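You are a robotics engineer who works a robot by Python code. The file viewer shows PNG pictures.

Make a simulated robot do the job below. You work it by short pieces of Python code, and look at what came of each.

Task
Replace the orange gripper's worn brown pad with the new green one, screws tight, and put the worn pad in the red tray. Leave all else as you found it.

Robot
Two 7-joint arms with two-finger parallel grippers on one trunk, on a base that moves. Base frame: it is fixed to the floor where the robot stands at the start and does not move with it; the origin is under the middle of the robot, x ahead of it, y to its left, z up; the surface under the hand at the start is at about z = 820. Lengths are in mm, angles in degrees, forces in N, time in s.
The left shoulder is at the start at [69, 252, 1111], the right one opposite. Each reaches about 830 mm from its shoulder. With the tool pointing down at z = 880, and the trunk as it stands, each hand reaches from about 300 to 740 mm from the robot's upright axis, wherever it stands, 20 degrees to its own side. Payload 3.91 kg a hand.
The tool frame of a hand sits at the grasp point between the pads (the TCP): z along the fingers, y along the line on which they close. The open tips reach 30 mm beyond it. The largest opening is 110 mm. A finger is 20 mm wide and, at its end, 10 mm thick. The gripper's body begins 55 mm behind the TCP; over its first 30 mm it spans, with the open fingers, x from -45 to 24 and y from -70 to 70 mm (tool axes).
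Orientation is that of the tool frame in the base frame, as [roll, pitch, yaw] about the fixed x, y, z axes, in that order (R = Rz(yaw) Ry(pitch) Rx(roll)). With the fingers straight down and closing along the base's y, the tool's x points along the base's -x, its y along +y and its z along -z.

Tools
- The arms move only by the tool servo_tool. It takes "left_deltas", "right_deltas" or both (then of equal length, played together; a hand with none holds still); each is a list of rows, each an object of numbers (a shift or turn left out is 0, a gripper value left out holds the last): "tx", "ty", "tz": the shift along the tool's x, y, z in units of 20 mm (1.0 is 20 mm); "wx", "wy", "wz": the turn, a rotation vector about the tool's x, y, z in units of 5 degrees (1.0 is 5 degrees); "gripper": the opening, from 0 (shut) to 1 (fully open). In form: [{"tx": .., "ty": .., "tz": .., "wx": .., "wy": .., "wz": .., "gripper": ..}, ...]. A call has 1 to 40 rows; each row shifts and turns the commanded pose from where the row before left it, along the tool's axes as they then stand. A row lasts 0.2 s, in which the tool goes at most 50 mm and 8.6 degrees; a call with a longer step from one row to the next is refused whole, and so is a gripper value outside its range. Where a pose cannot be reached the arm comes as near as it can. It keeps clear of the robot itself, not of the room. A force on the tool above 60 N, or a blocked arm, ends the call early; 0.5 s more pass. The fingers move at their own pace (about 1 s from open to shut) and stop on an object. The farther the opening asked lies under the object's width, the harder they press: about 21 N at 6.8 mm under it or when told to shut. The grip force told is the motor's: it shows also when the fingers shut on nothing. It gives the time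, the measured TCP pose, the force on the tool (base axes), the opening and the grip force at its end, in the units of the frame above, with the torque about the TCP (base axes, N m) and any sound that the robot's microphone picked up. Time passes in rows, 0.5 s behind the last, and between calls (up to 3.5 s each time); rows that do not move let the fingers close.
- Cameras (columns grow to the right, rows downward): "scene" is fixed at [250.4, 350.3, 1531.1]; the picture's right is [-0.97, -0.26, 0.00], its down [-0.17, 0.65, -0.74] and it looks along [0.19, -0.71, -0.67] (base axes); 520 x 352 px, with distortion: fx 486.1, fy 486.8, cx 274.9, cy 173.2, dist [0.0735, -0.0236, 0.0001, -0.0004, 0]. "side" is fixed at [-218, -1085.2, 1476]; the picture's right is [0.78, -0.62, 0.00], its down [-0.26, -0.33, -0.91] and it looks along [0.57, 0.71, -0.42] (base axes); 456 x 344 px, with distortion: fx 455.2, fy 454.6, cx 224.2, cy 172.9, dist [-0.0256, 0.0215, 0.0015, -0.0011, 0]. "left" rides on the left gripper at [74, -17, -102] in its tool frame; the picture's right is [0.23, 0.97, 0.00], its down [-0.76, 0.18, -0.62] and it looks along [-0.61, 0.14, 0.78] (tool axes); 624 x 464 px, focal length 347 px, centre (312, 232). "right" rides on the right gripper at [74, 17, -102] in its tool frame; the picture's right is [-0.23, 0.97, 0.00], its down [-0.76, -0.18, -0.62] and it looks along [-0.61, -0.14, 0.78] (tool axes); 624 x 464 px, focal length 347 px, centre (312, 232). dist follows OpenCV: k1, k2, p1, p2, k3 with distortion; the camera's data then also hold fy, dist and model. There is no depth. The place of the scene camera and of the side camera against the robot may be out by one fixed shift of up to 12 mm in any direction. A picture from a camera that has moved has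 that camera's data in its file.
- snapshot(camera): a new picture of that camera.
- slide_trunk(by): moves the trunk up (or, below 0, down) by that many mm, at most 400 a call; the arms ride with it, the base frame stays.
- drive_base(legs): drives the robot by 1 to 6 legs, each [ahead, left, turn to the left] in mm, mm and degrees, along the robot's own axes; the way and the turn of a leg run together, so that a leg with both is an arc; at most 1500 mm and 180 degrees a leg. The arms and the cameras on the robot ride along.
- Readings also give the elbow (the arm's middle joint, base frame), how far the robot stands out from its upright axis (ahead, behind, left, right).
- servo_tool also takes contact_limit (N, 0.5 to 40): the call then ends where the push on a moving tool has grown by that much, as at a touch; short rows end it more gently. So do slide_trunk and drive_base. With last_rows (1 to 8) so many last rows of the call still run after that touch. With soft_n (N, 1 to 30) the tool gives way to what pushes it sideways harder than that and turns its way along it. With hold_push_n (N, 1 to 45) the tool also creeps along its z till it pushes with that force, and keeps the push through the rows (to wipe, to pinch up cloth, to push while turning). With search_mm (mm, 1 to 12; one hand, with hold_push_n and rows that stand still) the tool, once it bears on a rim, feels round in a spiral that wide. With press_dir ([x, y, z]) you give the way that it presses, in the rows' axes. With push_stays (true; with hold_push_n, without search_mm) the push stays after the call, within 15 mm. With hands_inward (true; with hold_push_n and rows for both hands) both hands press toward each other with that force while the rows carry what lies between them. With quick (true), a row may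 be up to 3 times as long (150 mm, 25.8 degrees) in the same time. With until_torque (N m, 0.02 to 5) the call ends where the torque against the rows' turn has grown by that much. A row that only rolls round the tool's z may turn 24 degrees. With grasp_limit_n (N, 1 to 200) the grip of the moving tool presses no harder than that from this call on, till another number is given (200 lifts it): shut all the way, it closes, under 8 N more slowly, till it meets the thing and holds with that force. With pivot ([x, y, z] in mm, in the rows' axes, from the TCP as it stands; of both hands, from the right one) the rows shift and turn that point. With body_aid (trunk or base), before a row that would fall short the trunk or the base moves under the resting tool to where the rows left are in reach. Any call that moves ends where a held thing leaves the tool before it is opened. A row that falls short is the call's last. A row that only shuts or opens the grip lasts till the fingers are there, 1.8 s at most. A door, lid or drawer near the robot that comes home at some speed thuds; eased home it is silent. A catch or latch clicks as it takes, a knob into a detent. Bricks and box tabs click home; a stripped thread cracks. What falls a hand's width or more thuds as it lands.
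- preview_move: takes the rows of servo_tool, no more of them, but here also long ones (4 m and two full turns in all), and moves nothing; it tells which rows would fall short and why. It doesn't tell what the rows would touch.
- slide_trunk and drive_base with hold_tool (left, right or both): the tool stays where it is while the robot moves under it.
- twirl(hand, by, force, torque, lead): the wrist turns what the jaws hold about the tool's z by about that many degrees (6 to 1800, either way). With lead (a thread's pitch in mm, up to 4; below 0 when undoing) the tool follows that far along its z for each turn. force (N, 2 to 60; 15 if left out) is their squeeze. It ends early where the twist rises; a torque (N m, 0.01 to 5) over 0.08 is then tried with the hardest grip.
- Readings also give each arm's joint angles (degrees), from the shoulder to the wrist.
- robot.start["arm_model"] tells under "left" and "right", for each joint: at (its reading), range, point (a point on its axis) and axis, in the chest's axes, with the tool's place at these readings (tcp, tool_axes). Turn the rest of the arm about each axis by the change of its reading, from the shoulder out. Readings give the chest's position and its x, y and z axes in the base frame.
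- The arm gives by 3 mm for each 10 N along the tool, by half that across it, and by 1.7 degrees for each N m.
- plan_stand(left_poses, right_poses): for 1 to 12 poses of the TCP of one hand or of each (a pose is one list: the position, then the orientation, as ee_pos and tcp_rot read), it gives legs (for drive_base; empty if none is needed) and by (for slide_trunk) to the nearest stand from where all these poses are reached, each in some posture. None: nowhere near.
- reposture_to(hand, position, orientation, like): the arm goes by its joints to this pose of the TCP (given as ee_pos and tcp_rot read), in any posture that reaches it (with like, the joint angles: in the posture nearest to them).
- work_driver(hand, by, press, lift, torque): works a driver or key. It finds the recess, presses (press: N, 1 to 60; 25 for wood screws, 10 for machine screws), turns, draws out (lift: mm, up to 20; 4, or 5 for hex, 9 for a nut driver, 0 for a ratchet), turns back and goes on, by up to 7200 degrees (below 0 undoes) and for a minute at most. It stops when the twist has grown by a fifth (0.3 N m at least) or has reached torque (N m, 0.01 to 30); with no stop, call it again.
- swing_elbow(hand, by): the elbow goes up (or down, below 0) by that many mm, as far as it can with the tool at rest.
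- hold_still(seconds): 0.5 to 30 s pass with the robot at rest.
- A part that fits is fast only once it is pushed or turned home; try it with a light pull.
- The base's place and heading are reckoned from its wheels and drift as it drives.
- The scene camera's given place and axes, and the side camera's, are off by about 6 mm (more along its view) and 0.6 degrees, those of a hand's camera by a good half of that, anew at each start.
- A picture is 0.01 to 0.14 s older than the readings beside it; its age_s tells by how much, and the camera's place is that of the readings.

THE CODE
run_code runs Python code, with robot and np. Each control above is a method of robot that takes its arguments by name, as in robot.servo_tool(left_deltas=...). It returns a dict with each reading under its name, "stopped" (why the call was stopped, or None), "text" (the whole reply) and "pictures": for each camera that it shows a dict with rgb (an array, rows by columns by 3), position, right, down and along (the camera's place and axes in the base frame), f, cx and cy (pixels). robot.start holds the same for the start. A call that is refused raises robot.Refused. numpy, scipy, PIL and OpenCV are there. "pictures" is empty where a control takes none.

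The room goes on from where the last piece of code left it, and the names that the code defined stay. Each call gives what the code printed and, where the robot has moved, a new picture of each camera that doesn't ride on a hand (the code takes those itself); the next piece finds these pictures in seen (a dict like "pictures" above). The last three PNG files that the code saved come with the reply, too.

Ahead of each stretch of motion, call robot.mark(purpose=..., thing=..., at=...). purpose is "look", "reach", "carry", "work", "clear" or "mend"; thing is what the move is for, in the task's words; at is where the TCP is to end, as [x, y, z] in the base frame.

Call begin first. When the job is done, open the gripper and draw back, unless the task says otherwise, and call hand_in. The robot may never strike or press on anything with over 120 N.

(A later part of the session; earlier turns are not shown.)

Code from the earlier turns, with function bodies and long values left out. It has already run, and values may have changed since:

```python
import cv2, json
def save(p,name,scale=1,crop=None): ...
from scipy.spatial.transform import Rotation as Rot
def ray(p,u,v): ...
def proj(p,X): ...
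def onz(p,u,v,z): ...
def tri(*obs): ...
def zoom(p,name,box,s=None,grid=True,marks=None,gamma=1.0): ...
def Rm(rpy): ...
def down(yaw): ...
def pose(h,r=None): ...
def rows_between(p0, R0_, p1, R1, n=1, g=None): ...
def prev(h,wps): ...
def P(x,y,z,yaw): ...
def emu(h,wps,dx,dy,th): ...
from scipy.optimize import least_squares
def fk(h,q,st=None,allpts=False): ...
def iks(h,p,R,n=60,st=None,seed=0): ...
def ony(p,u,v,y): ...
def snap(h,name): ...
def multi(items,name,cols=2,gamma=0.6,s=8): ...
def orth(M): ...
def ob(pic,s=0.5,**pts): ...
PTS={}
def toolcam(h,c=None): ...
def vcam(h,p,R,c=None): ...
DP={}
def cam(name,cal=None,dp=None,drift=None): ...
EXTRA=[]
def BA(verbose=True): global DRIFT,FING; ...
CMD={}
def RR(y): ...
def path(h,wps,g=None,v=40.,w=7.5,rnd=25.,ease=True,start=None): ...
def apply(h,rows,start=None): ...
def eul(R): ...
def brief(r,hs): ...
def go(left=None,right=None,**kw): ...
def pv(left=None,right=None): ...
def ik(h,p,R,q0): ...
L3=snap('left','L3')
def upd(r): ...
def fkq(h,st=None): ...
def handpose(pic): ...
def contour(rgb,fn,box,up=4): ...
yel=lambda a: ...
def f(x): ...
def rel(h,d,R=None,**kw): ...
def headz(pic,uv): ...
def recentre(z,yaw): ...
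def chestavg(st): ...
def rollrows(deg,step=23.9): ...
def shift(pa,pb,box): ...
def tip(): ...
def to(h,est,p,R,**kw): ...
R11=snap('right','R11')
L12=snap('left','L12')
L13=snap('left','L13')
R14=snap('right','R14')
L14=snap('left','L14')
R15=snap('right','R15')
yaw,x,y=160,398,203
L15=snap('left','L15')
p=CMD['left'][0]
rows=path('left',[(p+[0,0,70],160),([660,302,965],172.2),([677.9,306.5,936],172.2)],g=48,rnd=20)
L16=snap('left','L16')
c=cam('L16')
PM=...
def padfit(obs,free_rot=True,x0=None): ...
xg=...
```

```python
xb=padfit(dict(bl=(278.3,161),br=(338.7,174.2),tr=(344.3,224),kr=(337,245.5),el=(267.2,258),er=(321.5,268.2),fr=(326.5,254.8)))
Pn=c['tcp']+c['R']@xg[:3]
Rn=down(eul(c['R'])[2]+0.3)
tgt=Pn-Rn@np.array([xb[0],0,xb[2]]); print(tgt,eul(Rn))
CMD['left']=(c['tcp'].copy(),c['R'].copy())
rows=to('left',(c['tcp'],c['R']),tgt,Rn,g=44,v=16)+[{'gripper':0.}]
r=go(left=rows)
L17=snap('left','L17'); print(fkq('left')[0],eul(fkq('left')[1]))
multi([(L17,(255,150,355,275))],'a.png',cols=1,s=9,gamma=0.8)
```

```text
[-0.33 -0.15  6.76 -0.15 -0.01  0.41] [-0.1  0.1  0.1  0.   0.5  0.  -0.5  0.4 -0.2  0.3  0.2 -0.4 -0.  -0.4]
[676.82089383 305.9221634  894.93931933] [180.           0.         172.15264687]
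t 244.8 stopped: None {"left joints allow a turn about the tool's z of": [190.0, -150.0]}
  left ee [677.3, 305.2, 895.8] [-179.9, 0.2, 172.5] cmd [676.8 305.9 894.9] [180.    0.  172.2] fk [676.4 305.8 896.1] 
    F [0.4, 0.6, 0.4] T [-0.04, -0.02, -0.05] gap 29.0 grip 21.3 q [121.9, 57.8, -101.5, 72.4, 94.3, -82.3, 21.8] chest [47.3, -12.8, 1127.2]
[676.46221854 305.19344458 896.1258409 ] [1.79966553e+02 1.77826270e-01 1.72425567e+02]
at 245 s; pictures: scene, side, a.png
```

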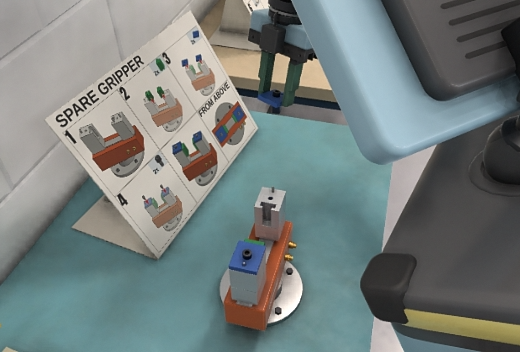

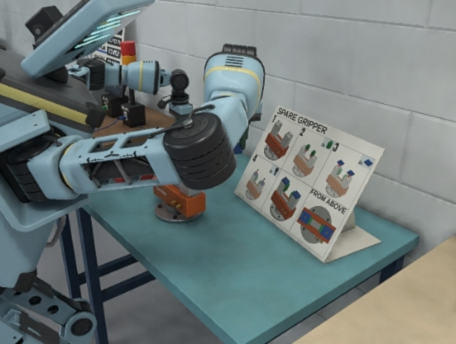

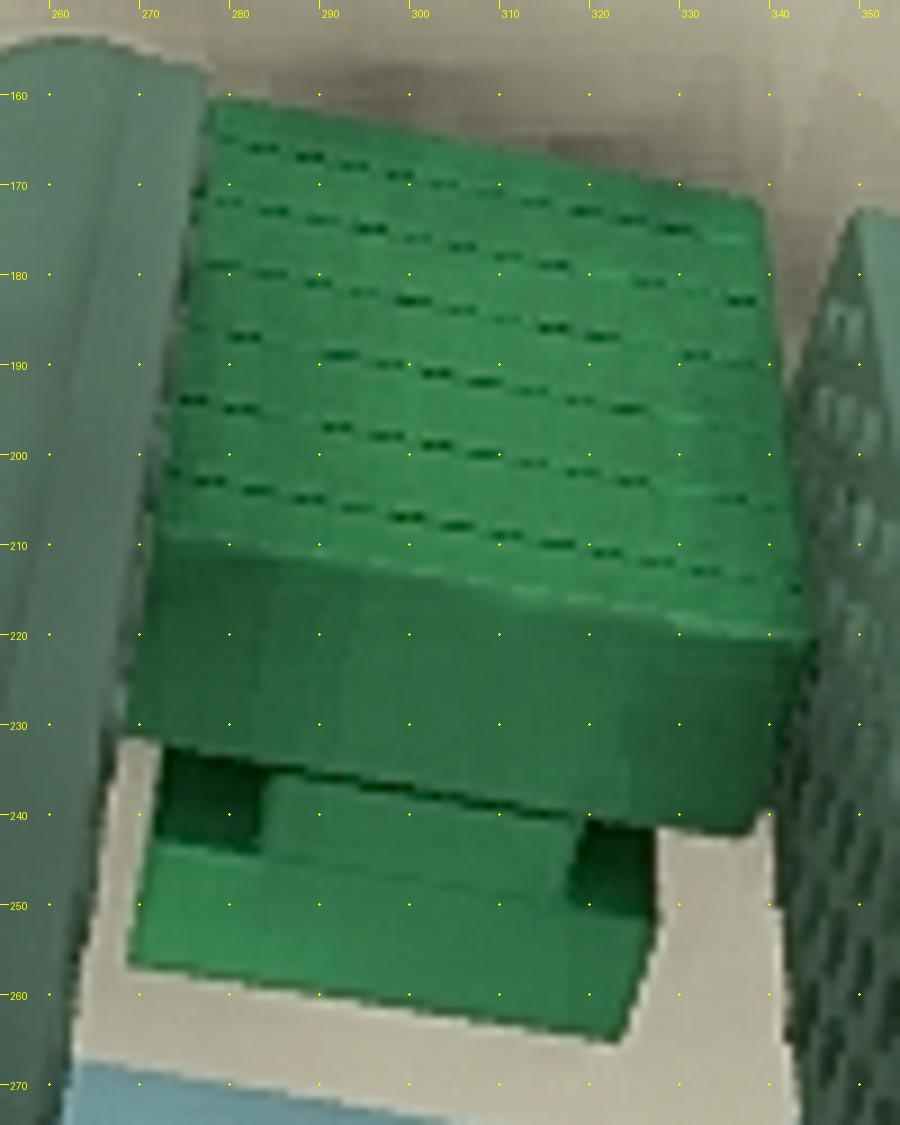

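```python
xg=padfit(dict(bl=(277.8,159.7),br=(339,172),tr=(345,221),kr=(338,242.7),el=(268.5,256.7),er=(323.5,265.5),fr=(327.8,251.8)))
CMD['left']=fkq('left'); p=CMD['left'][0]
robot.mark(purpose='carry',thing='new green pad',at=[392.6,-132.7,985])
rows=path('left',[(p+[0,0,50],172.4),([530,130,1070],130),([400,-118,1075],91),([392.6,-132.9,1060],89.3),([392.6,-132.9,1036],89.3)],rnd=25,v=36)
pv(left=rows); go(left=rows)
L18=snap('left','L18'); R16=snap('right','R16'); print(fkq('left')[0],eul(fkq('left')[1]))
multi([(L14,(255,110,355,275)),(L18,(255,110,355,275))],'a.png',cols=2,s=7,gamma=0.8)
multi([(R15,(410,145,500,260)),(R16,(410,145,500,260))],'b.png',cols=2,s=8,gamma=0.8)
```

```text
[ 0.4  -0.2   7.38  0.04 -0.12 -0.91] [ 0.2  0.2 -0.1 -0.3  0.3 -0.2 -0.4  0.3  0.   0.1 -0.1 -0.1  0.  -0. ]
preview: every row is in reach
t 249.0 stopped: None {"left joints allow a turn about the tool's z of": [190.0, -180.0]}
  left ee [393.8, -133.6, 1036.0] [-179.7, 0.0, 89.6] cmd [ 392.6 -132.9 1036. ] [180.    0.   89.3] fk [ 392.6 -134.1 1035.5] 
    F [0.3, -0.5, -0.8] T [-0.02, 0.01, 0.0] gap 28.8 grip 20.6 q [136.3, 10.2, -88.3, 99.8, 107.7, -91.6, 14.8] chest [49.7, -14.0, 1118.1]
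[ 392.57235498 -133.54185742 1035.52515812] [-1.79711942e+02  5.56646802e-02  8.94390004e+01]
at 249 s; pictures: scene, side, a.png, b.png
```

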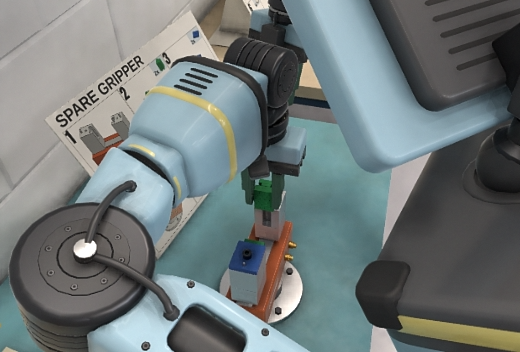

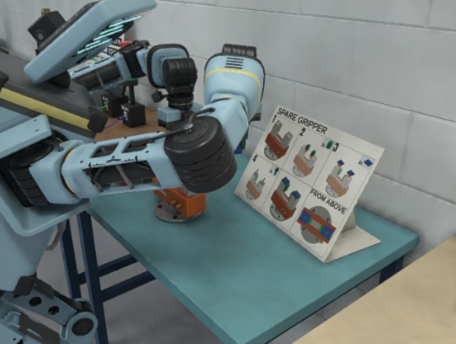

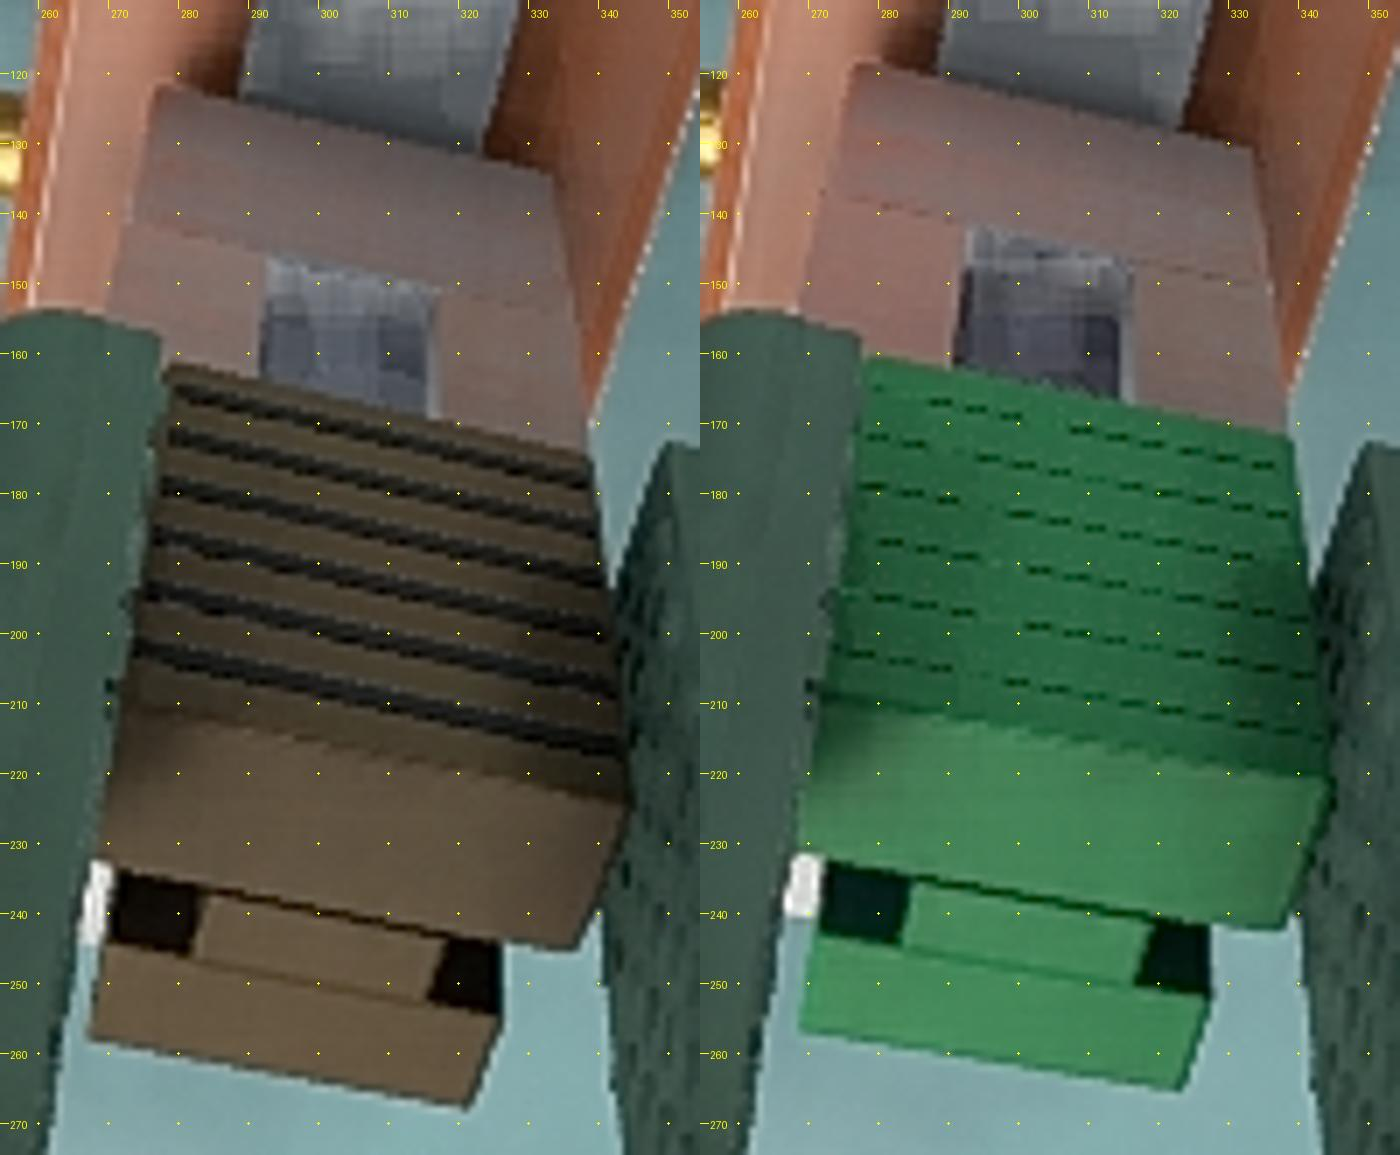

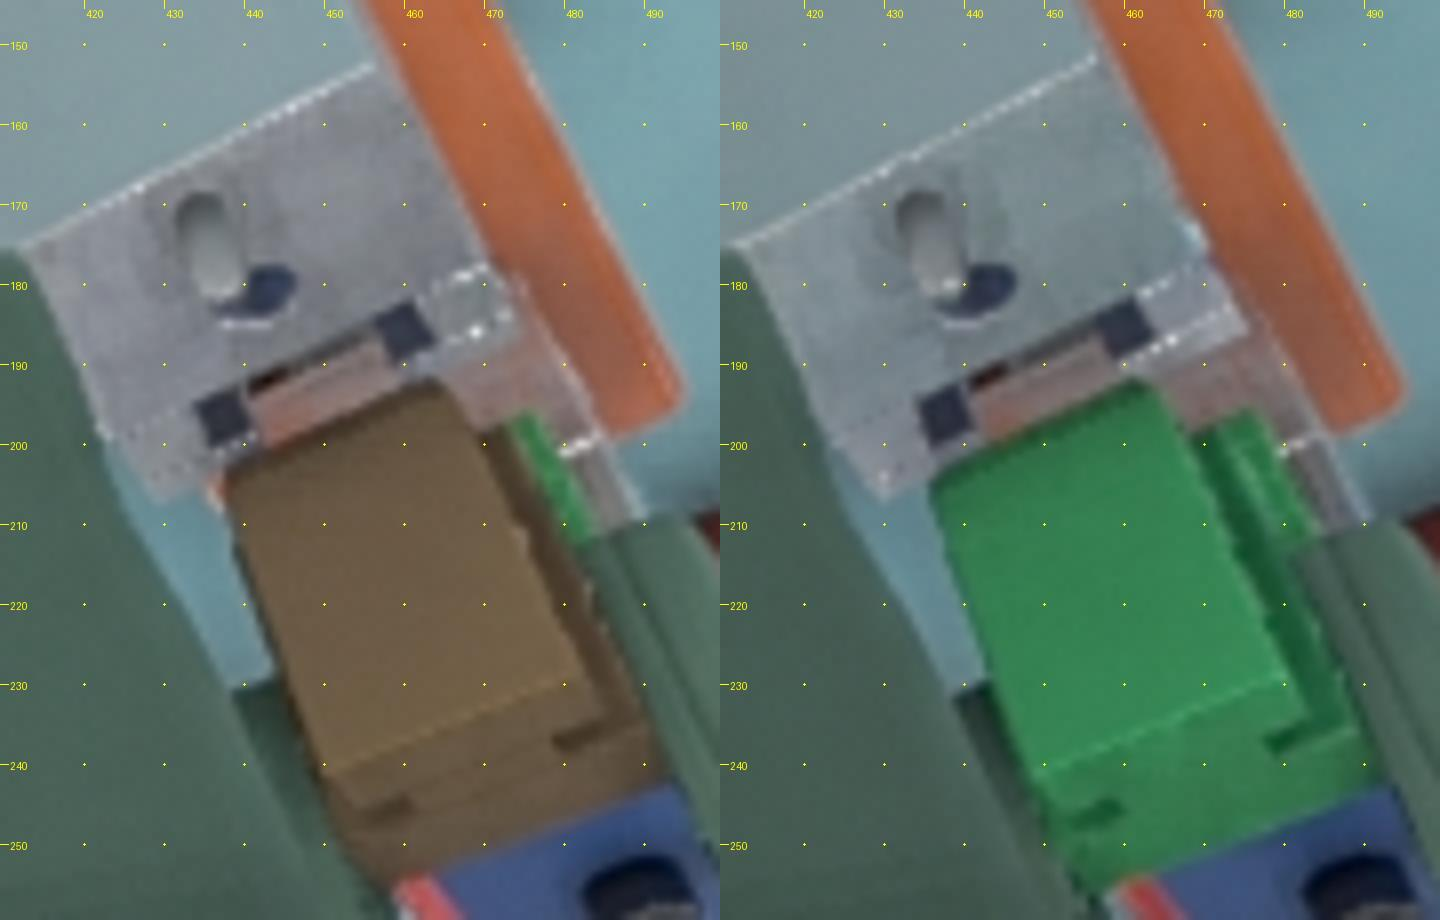

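```python
def track(pa,pb,uv,r=6,guess=(0,0),srch=6):
    up=6; u,v=int(round(uv[0])),int(round(uv[1])); gu,gv=int(round(guess[0])),int(round(guess[1]))
    g=lambda p,a,b,q:cv2.resize(p['rgb'][b-q:b+q+1,a-q:a+q+1].astype(np.float32),None,fx=up,fy=up,interpolation=cv2.INTER_CUBIC)
    m=cv2.matchTemplate(g(pb,u+gu,v+gv,r+srch),g(pa,u,v,r),cv2.TM_CCOEFF_NORMED); _,s,_,l=cv2.minMaxLoc(m)
    return np.array(uv)+np.array(l)/up-srch+[gu,gv],round(s,2)
multi([(L12,(225,60,385,220)),(L13,(215,90,375,250)),(L14,(225,60,385,220)),(L18,(225,60,385,220))],'a.png',cols=2,s=4,gamma=0.8)
for uv in [(276.8,121.5),(333.7,133.7),(293,145.5),(316.7,150),(243,128),(247,95)]:
    print(uv,track(L14,L18,uv,guess=(0,-3)))
save(L18,'b.png',2)
```

```text
(276.8, 121.5) (array([276.63333333, 118.16666667]), 0.98)
(333.7, 133.7) (array([333.7       , 130.03333333]), 0.98)
(293, 145.5) (array([292.16666667, 139.5       ]), 0.58)
(316.7, 150) (array([316.53333333, 146.        ]), 0.79)
(243, 128) (array([242.83333333, 125.16666667]), 0.97)
(247, 95) (array([247.        ,  92.16666667]), 0.97)
at 249 s; pictures: a.png, b.png
```

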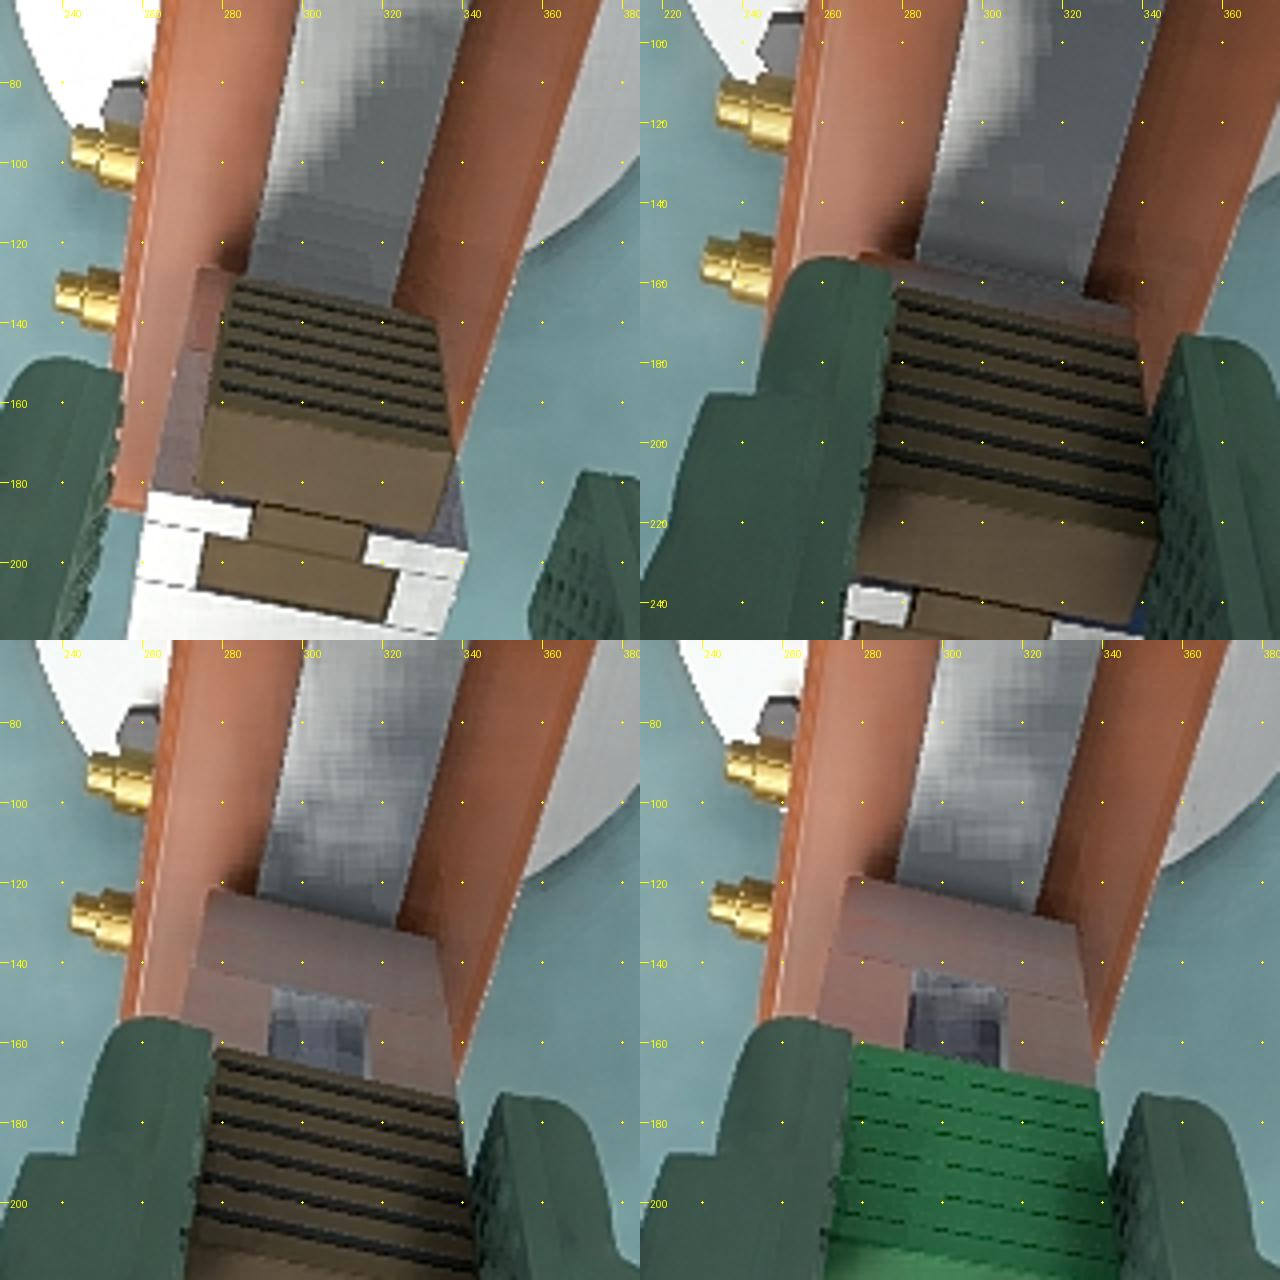

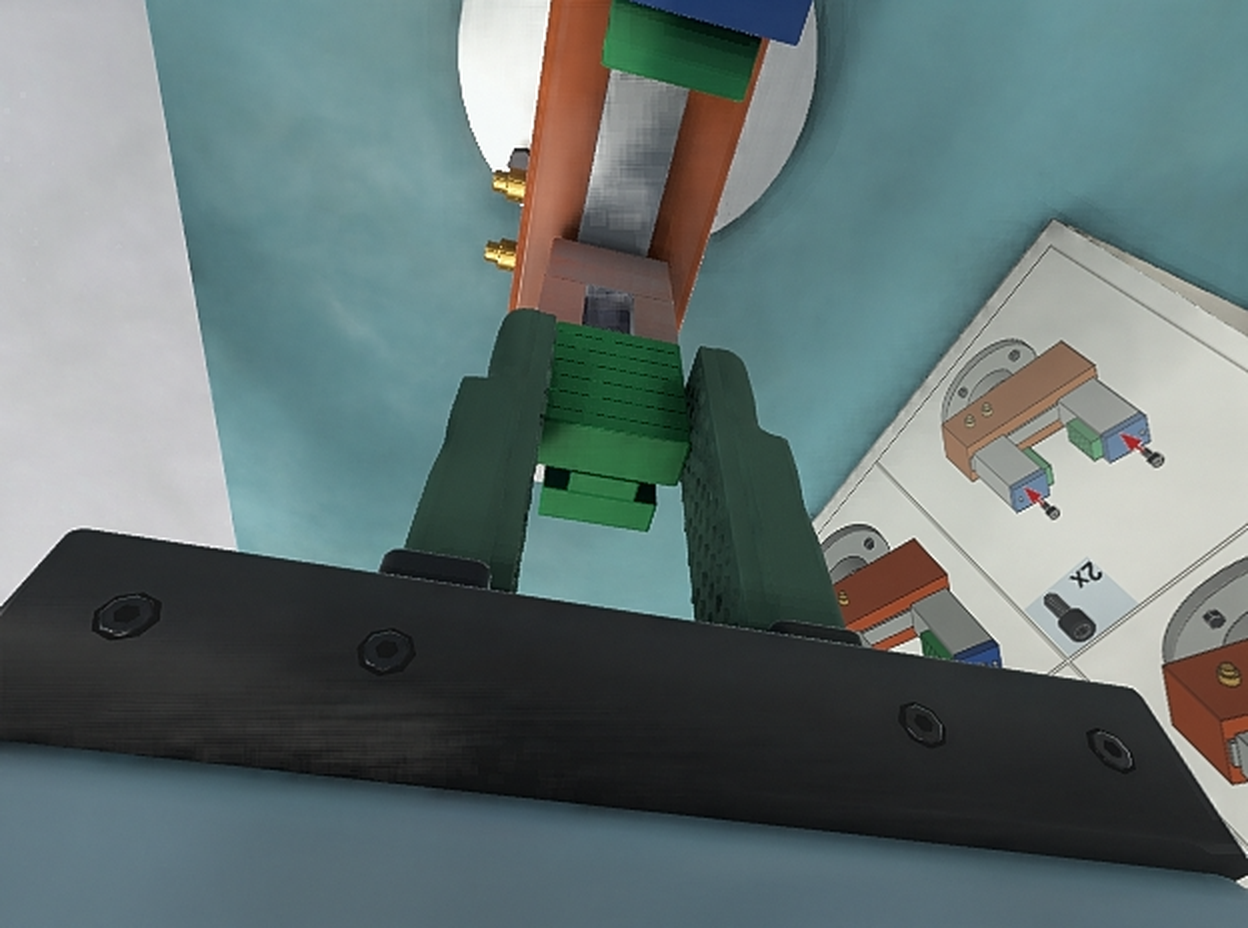

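```python
multi([(L18,(290,0,410,60)),(L14,(290,0,410,60)),(L12,(290,0,410,60)),(L13,(255,230,375,290))],'a.png',cols=2,s=6,gamma=0.8)
ob('L12',e4=(273.8,126.2)); ob('L14',e4=(276.8,121.5),e3=(333.7,133.7)); ob('L18',e4=(276.6,118.2),e3=(333.7,130.0)); ob('L13',e4=(269.7,152.3),e3=(338,166.7),t1=(265.5,259.2),t2=(322.5,269.2),hole=(289.2,281))
ob('L18',0.7,g2=(398.5,21.8))
EXTRA.append(lambda p:np.r_[p['e4'][:2]-p['f4'][:2],p['e3'][:2]-p['f3'][:2],p['e4'][2]-p['e3'][2]]/0.2)
PTS['e4']=np.array([372.6,-145.1,910.]);PTS['e3']=np.array([412.4,-145.1,910.])
BA()
TG=np.array([-21,0,39.])
for n,x in (('L13',xb),('L14',xb),('L18',xg)):
    c=cam(n); Rp=c['R']@Rot.from_rotvec(np.radians(x[3:])).as_matrix(); o=c['tcp']+c['R']@x[:3]
    print(n,c['tcp'].round(2),DP[n].round(2),'pad',eul(Rp).round(2),'tongue foot',(o+Rp@TG).round(2))
```

```text
D0 {}
L0 {'key': [-0.1, 0.9]}
L1 {'b3': [1.1, -0.1], 'pb3': [1.0, 0.2], 'pb4': [-1.1, -0.1]}
L12 {}
L13 {}
L14 {}
L18 {}
L2 {}
L3 {}
L5 {'pb3': [0.3, 0.9]}
L9 {}
R0 {'b1': [0.1, 1.2], 'g1': [1.5, 0.5]}
R1 {'pb4': [0.2, -0.9]}
R13 {}
R3 {}
R9 {}
S0 {}
S5 {}
left [[0.3, 0.4], [-0.3, -0.2], [0.3, -0.1], [-0.0, 0.6], [0.3, 0.1], [-0.3, 0.0], [0.1, -0.3]] [[0.1, 0.3], [-0.1, -0.0], [-0.1, -0.1], [0.1, -0.3]]
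right [[-0.0, -0.1], [0.1, 0.3], [-0.2, -0.0], [0.1, 0.0], [0.3, -0.0], [0.0, -0.4]] [[-0.0, -0.4], [-0.1, 0.1], [-0.1, 0.1], [0.1, 0.2]]
cost 55.981356766162335 drift [ 0.21 -0.14 -0.28] fing [ 19.34  30.03   1.38  23.11 -63.63  25.21  45.94]
left [ 2.23  0.38  1.91  0.   -0.01  0.04]
right [-2.06 -1.47  2.74  0.    0.29  0.26]
scene [-0.26  4.01 -1.31  0.23 -0.07 -0.75]
side [-2.96  0.52 -8.66 -0.18 -0.19 -0.04]
H [696.8 142.8 934.4]; b1 [ 372.5 -191.   986.9]; b2 [ 412. -191.  987.]; b3 [ 412.3 -145.5  987. ]; b4 [ 372.8 -145.4  987. ]; c1 [ 372.5 -190.8  979.4]; c2 [ 411.9 -190.9  979.5]; e3 [ 412.1 -145.2  908.1]; e4 [ 372.7 -145.4  908.1]; f3 [ 412.2 -145.2  979.4]; f4 [ 372.6 -145.3  979.4]; g1 [373.4 -68.9 986.8]; g2 [412.8 -68.8 986.9]; g3 [412.9 -23.4 986.9]; g4 [373.6 -23.2 986.9]; h1 [373.2 -68.8 979.6]; h2 [412.3 -69.3 979.8]; hole [ 392.2 -169.1  979.4]; k1 [522.6 121.1 850.3]; k2 [719.8  94.5 850.3]; k3 [553.4 354.1 850.4]; k4 [753.8 331.1 850.3]; key [696.6 142.4 850.3]; n_bl [675.6 291.9 850.3]; n_bl2 [686.5 290.5 850.3]; pb1 [ 377.8 -144.1  978.5]; pb2 [ 406.9 -144.4  978.6]; pb3 [ 407.1 -133.   978.5]; pb4 [ 378.  -132.9  978.5]; pg1 [378.3 -81.3 978. ]; pg4 [378.1 -71.  980. ]; q4 [ 377.7 -133.2  939.7]; sb [ 392.4 -169.3  994.6]; sg [393.3 -45.  994.1]; t1 [ 380.2 -158.1  979.5]; t2 [ 404.8 -158.2  979.5]; 
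L13 [ 392.9  -132.26  986.02] [-0.34  0.37 -0.38  0.01  0.03  0.01] pad [-179.95    0.18   89.37] tongue foot [ 392.46 -153.73  940.33]
L14 [ 392.98 -131.97 1032.89] [ 0.    0.03  0.07  0.   -0.   -0.  ] pad [-1.7987e+02  1.0000e-01  8.9350e+01] tongue foot [ 392.47 -153.37  987.17]
L18 [ 393.33 -133.22 1035.69] [ 0.52  0.27  0.17 -0.01 -0.03  0.  ] pad [-1.7969e+02  1.6000e-01  9.0390e+01] tongue foot [ 393.02 -153.94  989.37]
at 249 s; pictures: a.png
```

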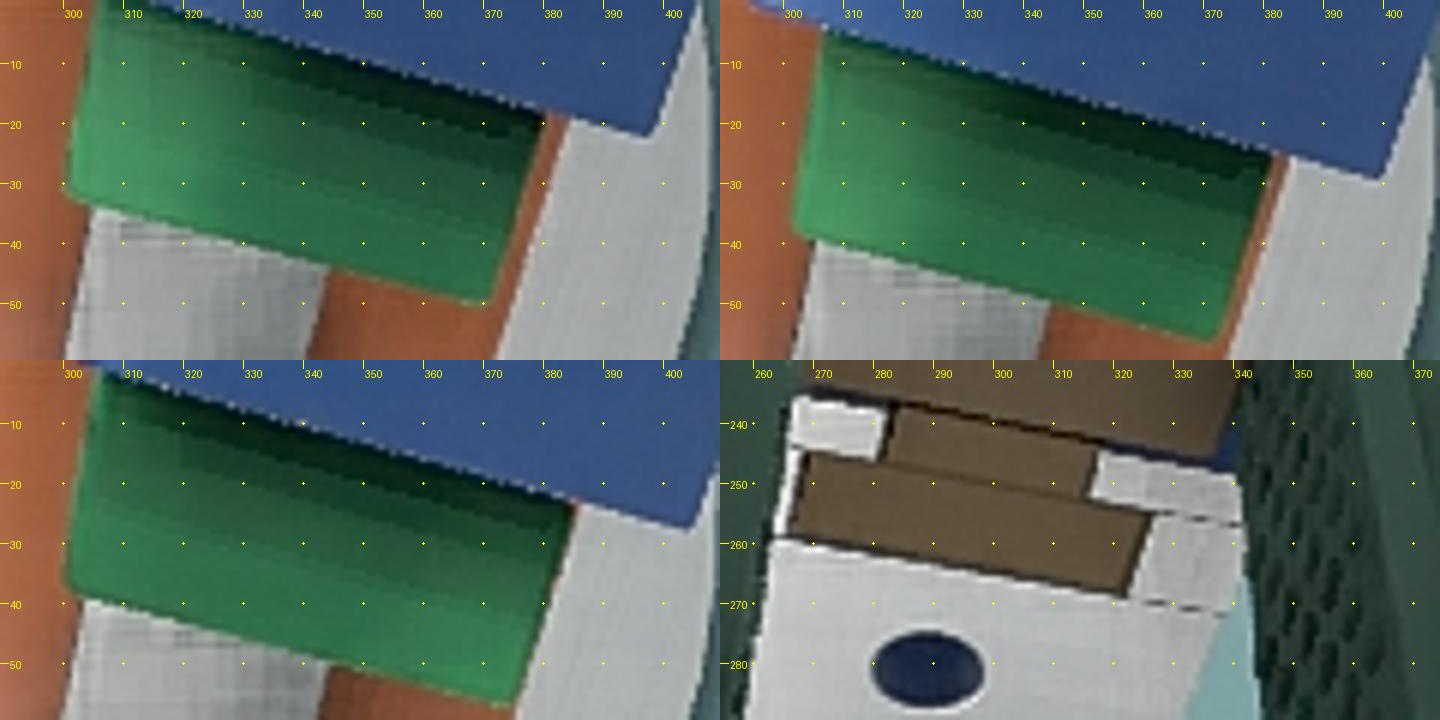

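```python
c=cam('L18'); Rin=Rot.from_rotvec(np.radians(xg[3:])).as_matrix()
Rt=down(89.75)@Rin.T
def tcp_for(z): return np.array([392.45,-153.78,z])-Rt@(xg[:3]+Rin@TG)
CMD['left']=(c['tcp'].copy(),c['R'].copy())
rows=path('left',[(tcp_for(984),Rt)],v=3,ease=False); st=apply('left',rows)
rows+=path('left',[(tcp_for(938.0),Rt)],start=st,v=3.5,ease=False)
robot.mark(purpose='work',thing='new green pad',at=tcp_for(940.3).tolist())
r=go(left=rows,contact_limit=6)
print(fkq('left')[0],eul(fkq('left')[1]),tcp_for(940.3))
L19=snap('left','L19'); R17=snap('right','R17')
multi([(L13,(255,140,355,295)),(L19,(255,140,355,295))],'a.png',cols=2,s=7,gamma=0.8)
multi([(R14,(410,145,500,260)),(R17,(410,145,500,260))],'b.png',cols=2,s=8,gamma=0.8)
```

```text
t 252.7 stopped: None {"left joints allow a turn about the tool's z of": [180.0, -180.0]}
  left ee [392.8, -132.7, 986.1] [-179.9, -0.1, 88.8] cmd [ 392.7 -133.2  984.4] [ 1.80e+02 -1.00e-01  8.88e+01] fk [ 392.7 -133.8  986.7] 
    F [-2.7, 0.3, 4.6] T [-0.04, 0.15, -0.09] gap 28.8 grip 21.0 q [131.2, 10.3, -92.2, 102.5, 101.9, -87.5, 15.7] chest [48.9, -13.6, 1123.1]
[ 392.89666014 -133.62512423  986.90804998] [ 1.79901045e+02 -4.84955150e-02  8.87633558e+01] [ 392.73179019 -133.19736213  986.67653924]
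at 253 s; pictures: scene, side, a.png, b.png
```

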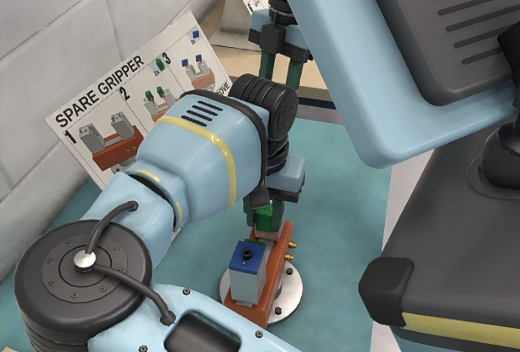

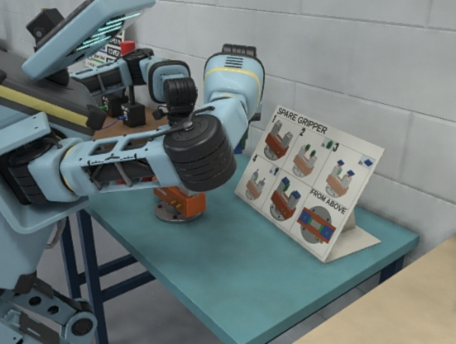

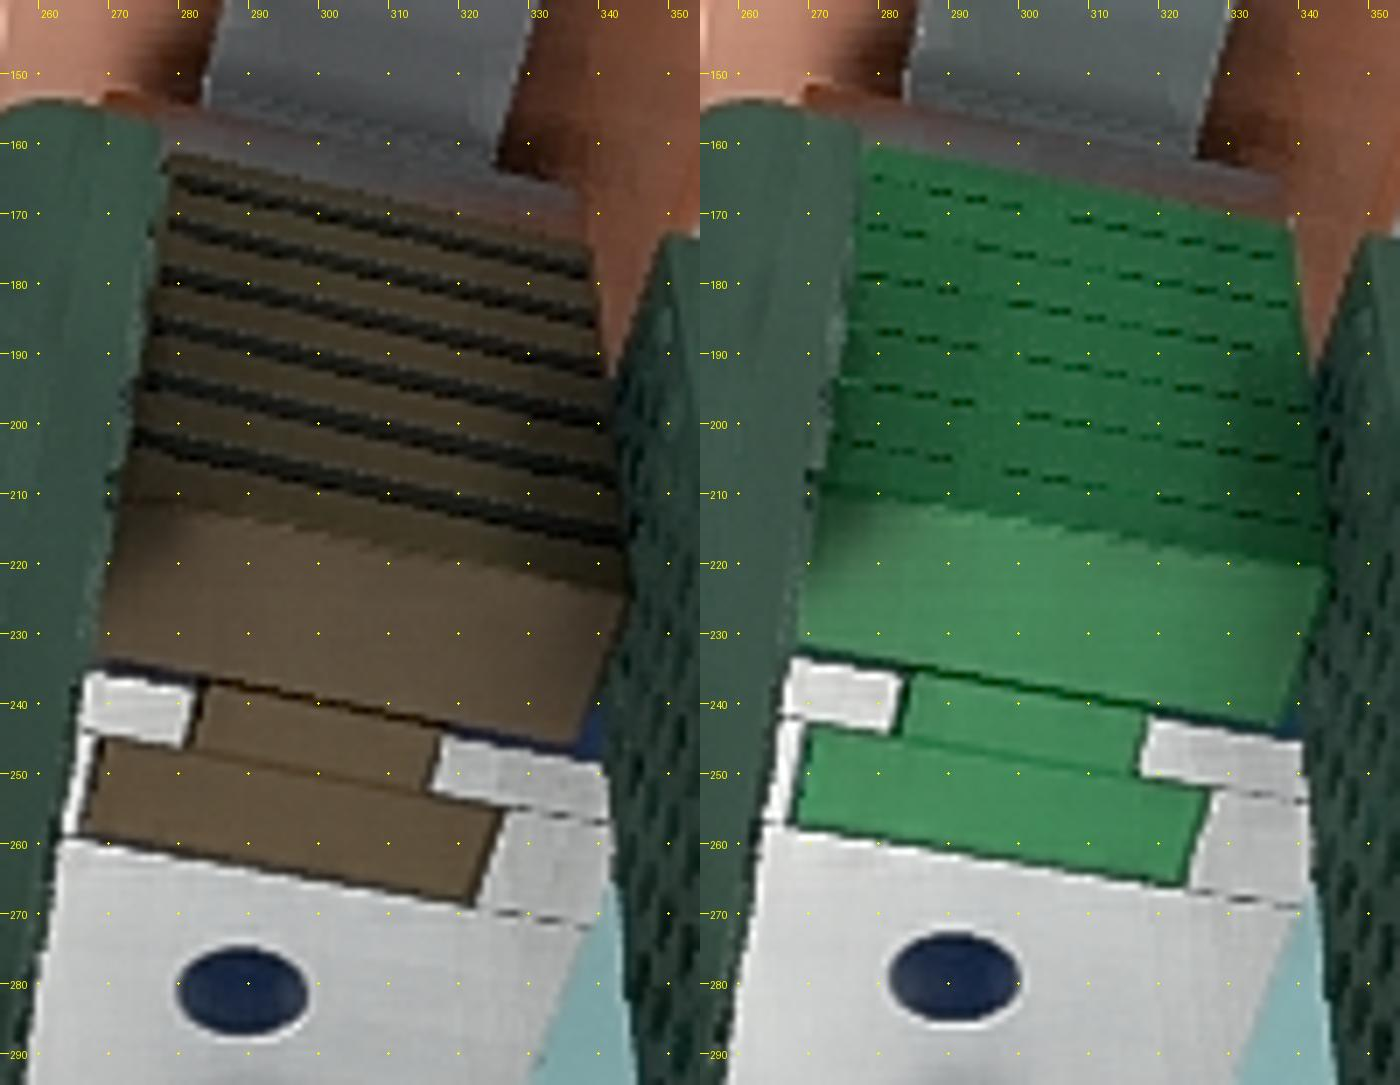

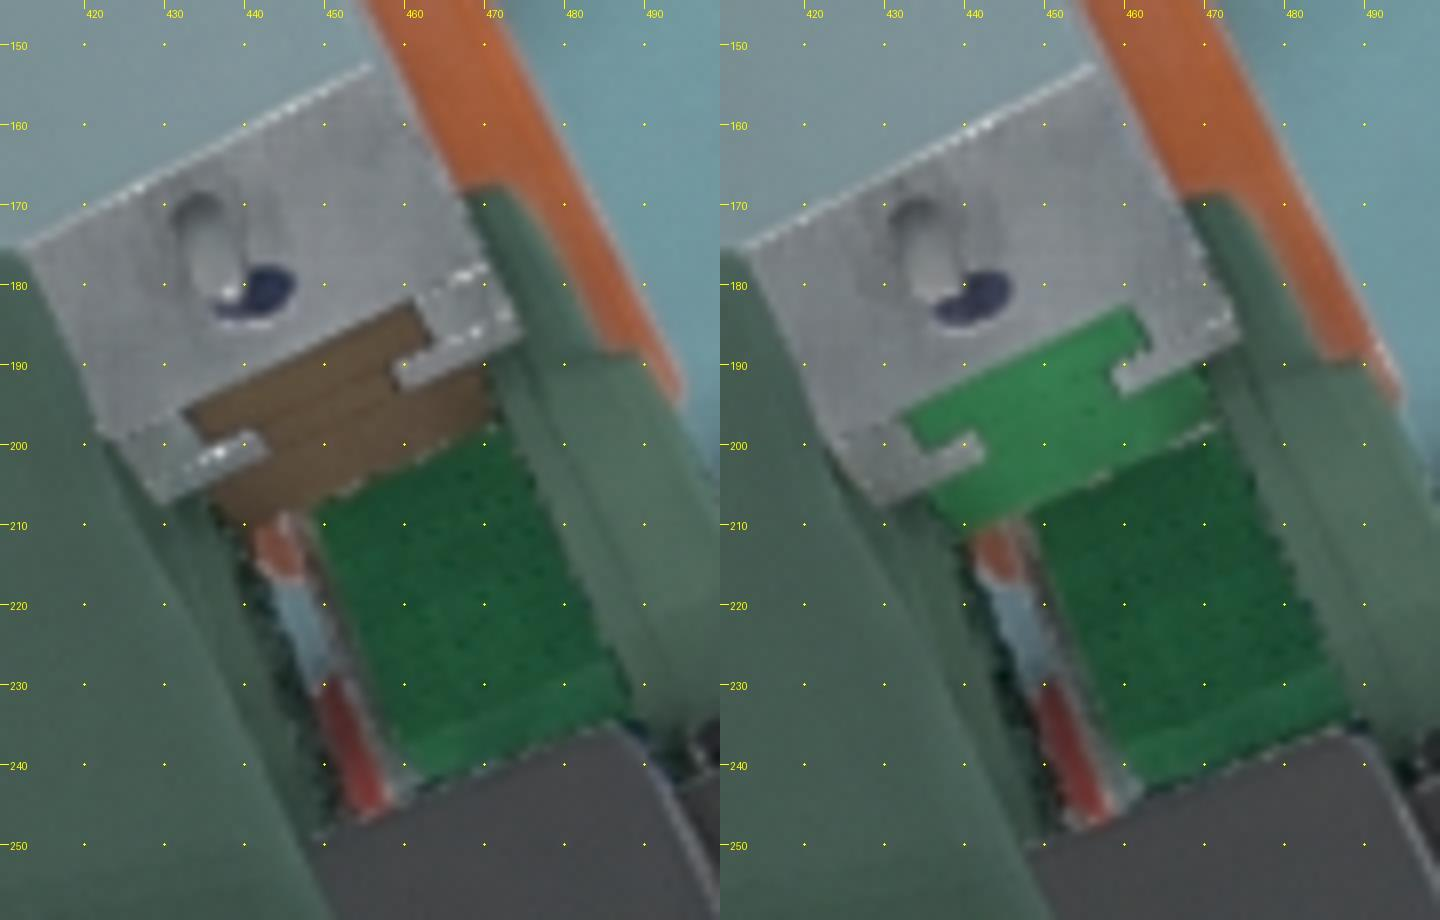

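```python
robot.mark(purpose='clear',thing='new green pad',at=[392.7,-133,1050])
go(left=[{'gripper':48/110}])
CMD['left']=fkq('left'); p=CMD['left'][0]
rowsL=path('left',[(p+[0,1,80],89),([640,85,1050],83),([696.5,142.5,1015],82),([696.5,142.5,988],82)],g=48,rnd=20,v=36)
CMD['right']=fkq('right'); print(CMD['right'][0])
c11=cam('R11'); print('R11',c11['tcp'],eul(c11['R']),'R10',cam('R10')['tcp'],eul(cam('R10')['R']))
rowsR=[{'tx':0.}]*8+path('right',[([392.6,-175,1058],269.9),([392.5,-168,1048],269.9),([392.5,-168,1036],269.9)],v=22,w=4,rnd=10)
n=max(len(rowsL),len(rowsR)); print(len(rowsL),len(rowsR))
rowsL+= [{'tx':0.}]*(n-len(rowsL)); rowsR+=[{'tx':0.}]*(n-len(rowsR))
pv(left=rowsL,right=rowsR)
robot.mark(purpose='carry',thing='blue cap with its loose screw',at=[392.5,-168,1012])
go(left=rowsL,right=rowsR)
L20=snap('left','L20'); R18=snap('right','R18'); print(fkq('right')[0],eul(fkq('right')[1]))
multi([(R11,(240,70,390,290)),(R18,(240,70,390,290))],'a.png',cols=2,s=5,gamma=0.8)
multi([(L3,(250,40,380,250)),(L20,(250,40,380,250))],'b.png',cols=2,s=5,gamma=0.8)
```

```text
t 253.8 stopped: None {"left joints allow a turn about the tool's z of": [190.0, -180.0]}
  left ee [392.9, -132.6, 986.1] [180.0, 0.1, 88.7] cmd [ 392.7 -133.2  984.4] [ 1.80e+02 -1.00e-01  8.88e+01] fk [ 392.4 -132.   985.3] 
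    F [0.7, 0.0, -0.4] T [-0.02, -0.03, 0.03] gap 48.0 grip 0.1 q [131.2, 10.4, -92.1, 102.6, 102.0, -87.5, 15.8] chest [49.1, -12.2, 1121.6]
[ 417.09177398 -314.22494213 1097.23878418]
R11 [ 392.82650804 -167.8115137  1037.3380769 ] [ 1.79894876e+02  4.75396678e-02 -9.00830133e+01] R10 [ 391.99822073 -168.04774216 1012.41363483] [-1.79966108e+02  1.54101876e-03 -9.00688010e+01]
16 18
preview: every row is in reach
t 258.0 stopped: None {"left joints allow a turn about the tool's z of": [110.0, -230.0], "right joints allow a turn about the tool's z of": [210.0, -150.0]}
  left ee [699.1, 143.0, 990.0] [180.0, -0.4, 81.6] cmd [696.5 142.5 988. ] [180.  -0.  82.] fk [699.3 143.8 989.5] 
    F [-1.2, 0.5, -0.9] T [0.03, -0.02, 0.02] gap 48.0 grip 0.0 q [126.1, 37.2, -91.8, 63.5, 93.8, -95.2, -56.8] chest [49.7, -12.3, 1123.9]
  right ee [393.0, -169.2, 1037.2] [-179.8, 0.3, -90.0] cmd [ 392.5 -168.  1036. ] [180.    0.  -90.1] fk [ 394.5 -167.5 1036.7] 
    F [0.4, -0.4, -0.3] T [-0.01, 0.01, 0.02] gap 39.4 grip 21.3 q [135.3, 24.6, -89.0, 109.4, 106.8, -92.1, -19.8] chest [49.7, -12.3, 1123.9]
[ 393.90667017 -168.47213216 1036.29827325] [-179.84070038    0.25170116  -90.15958902]
at 258 s; pictures: scene, side, a.png, b.png
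```

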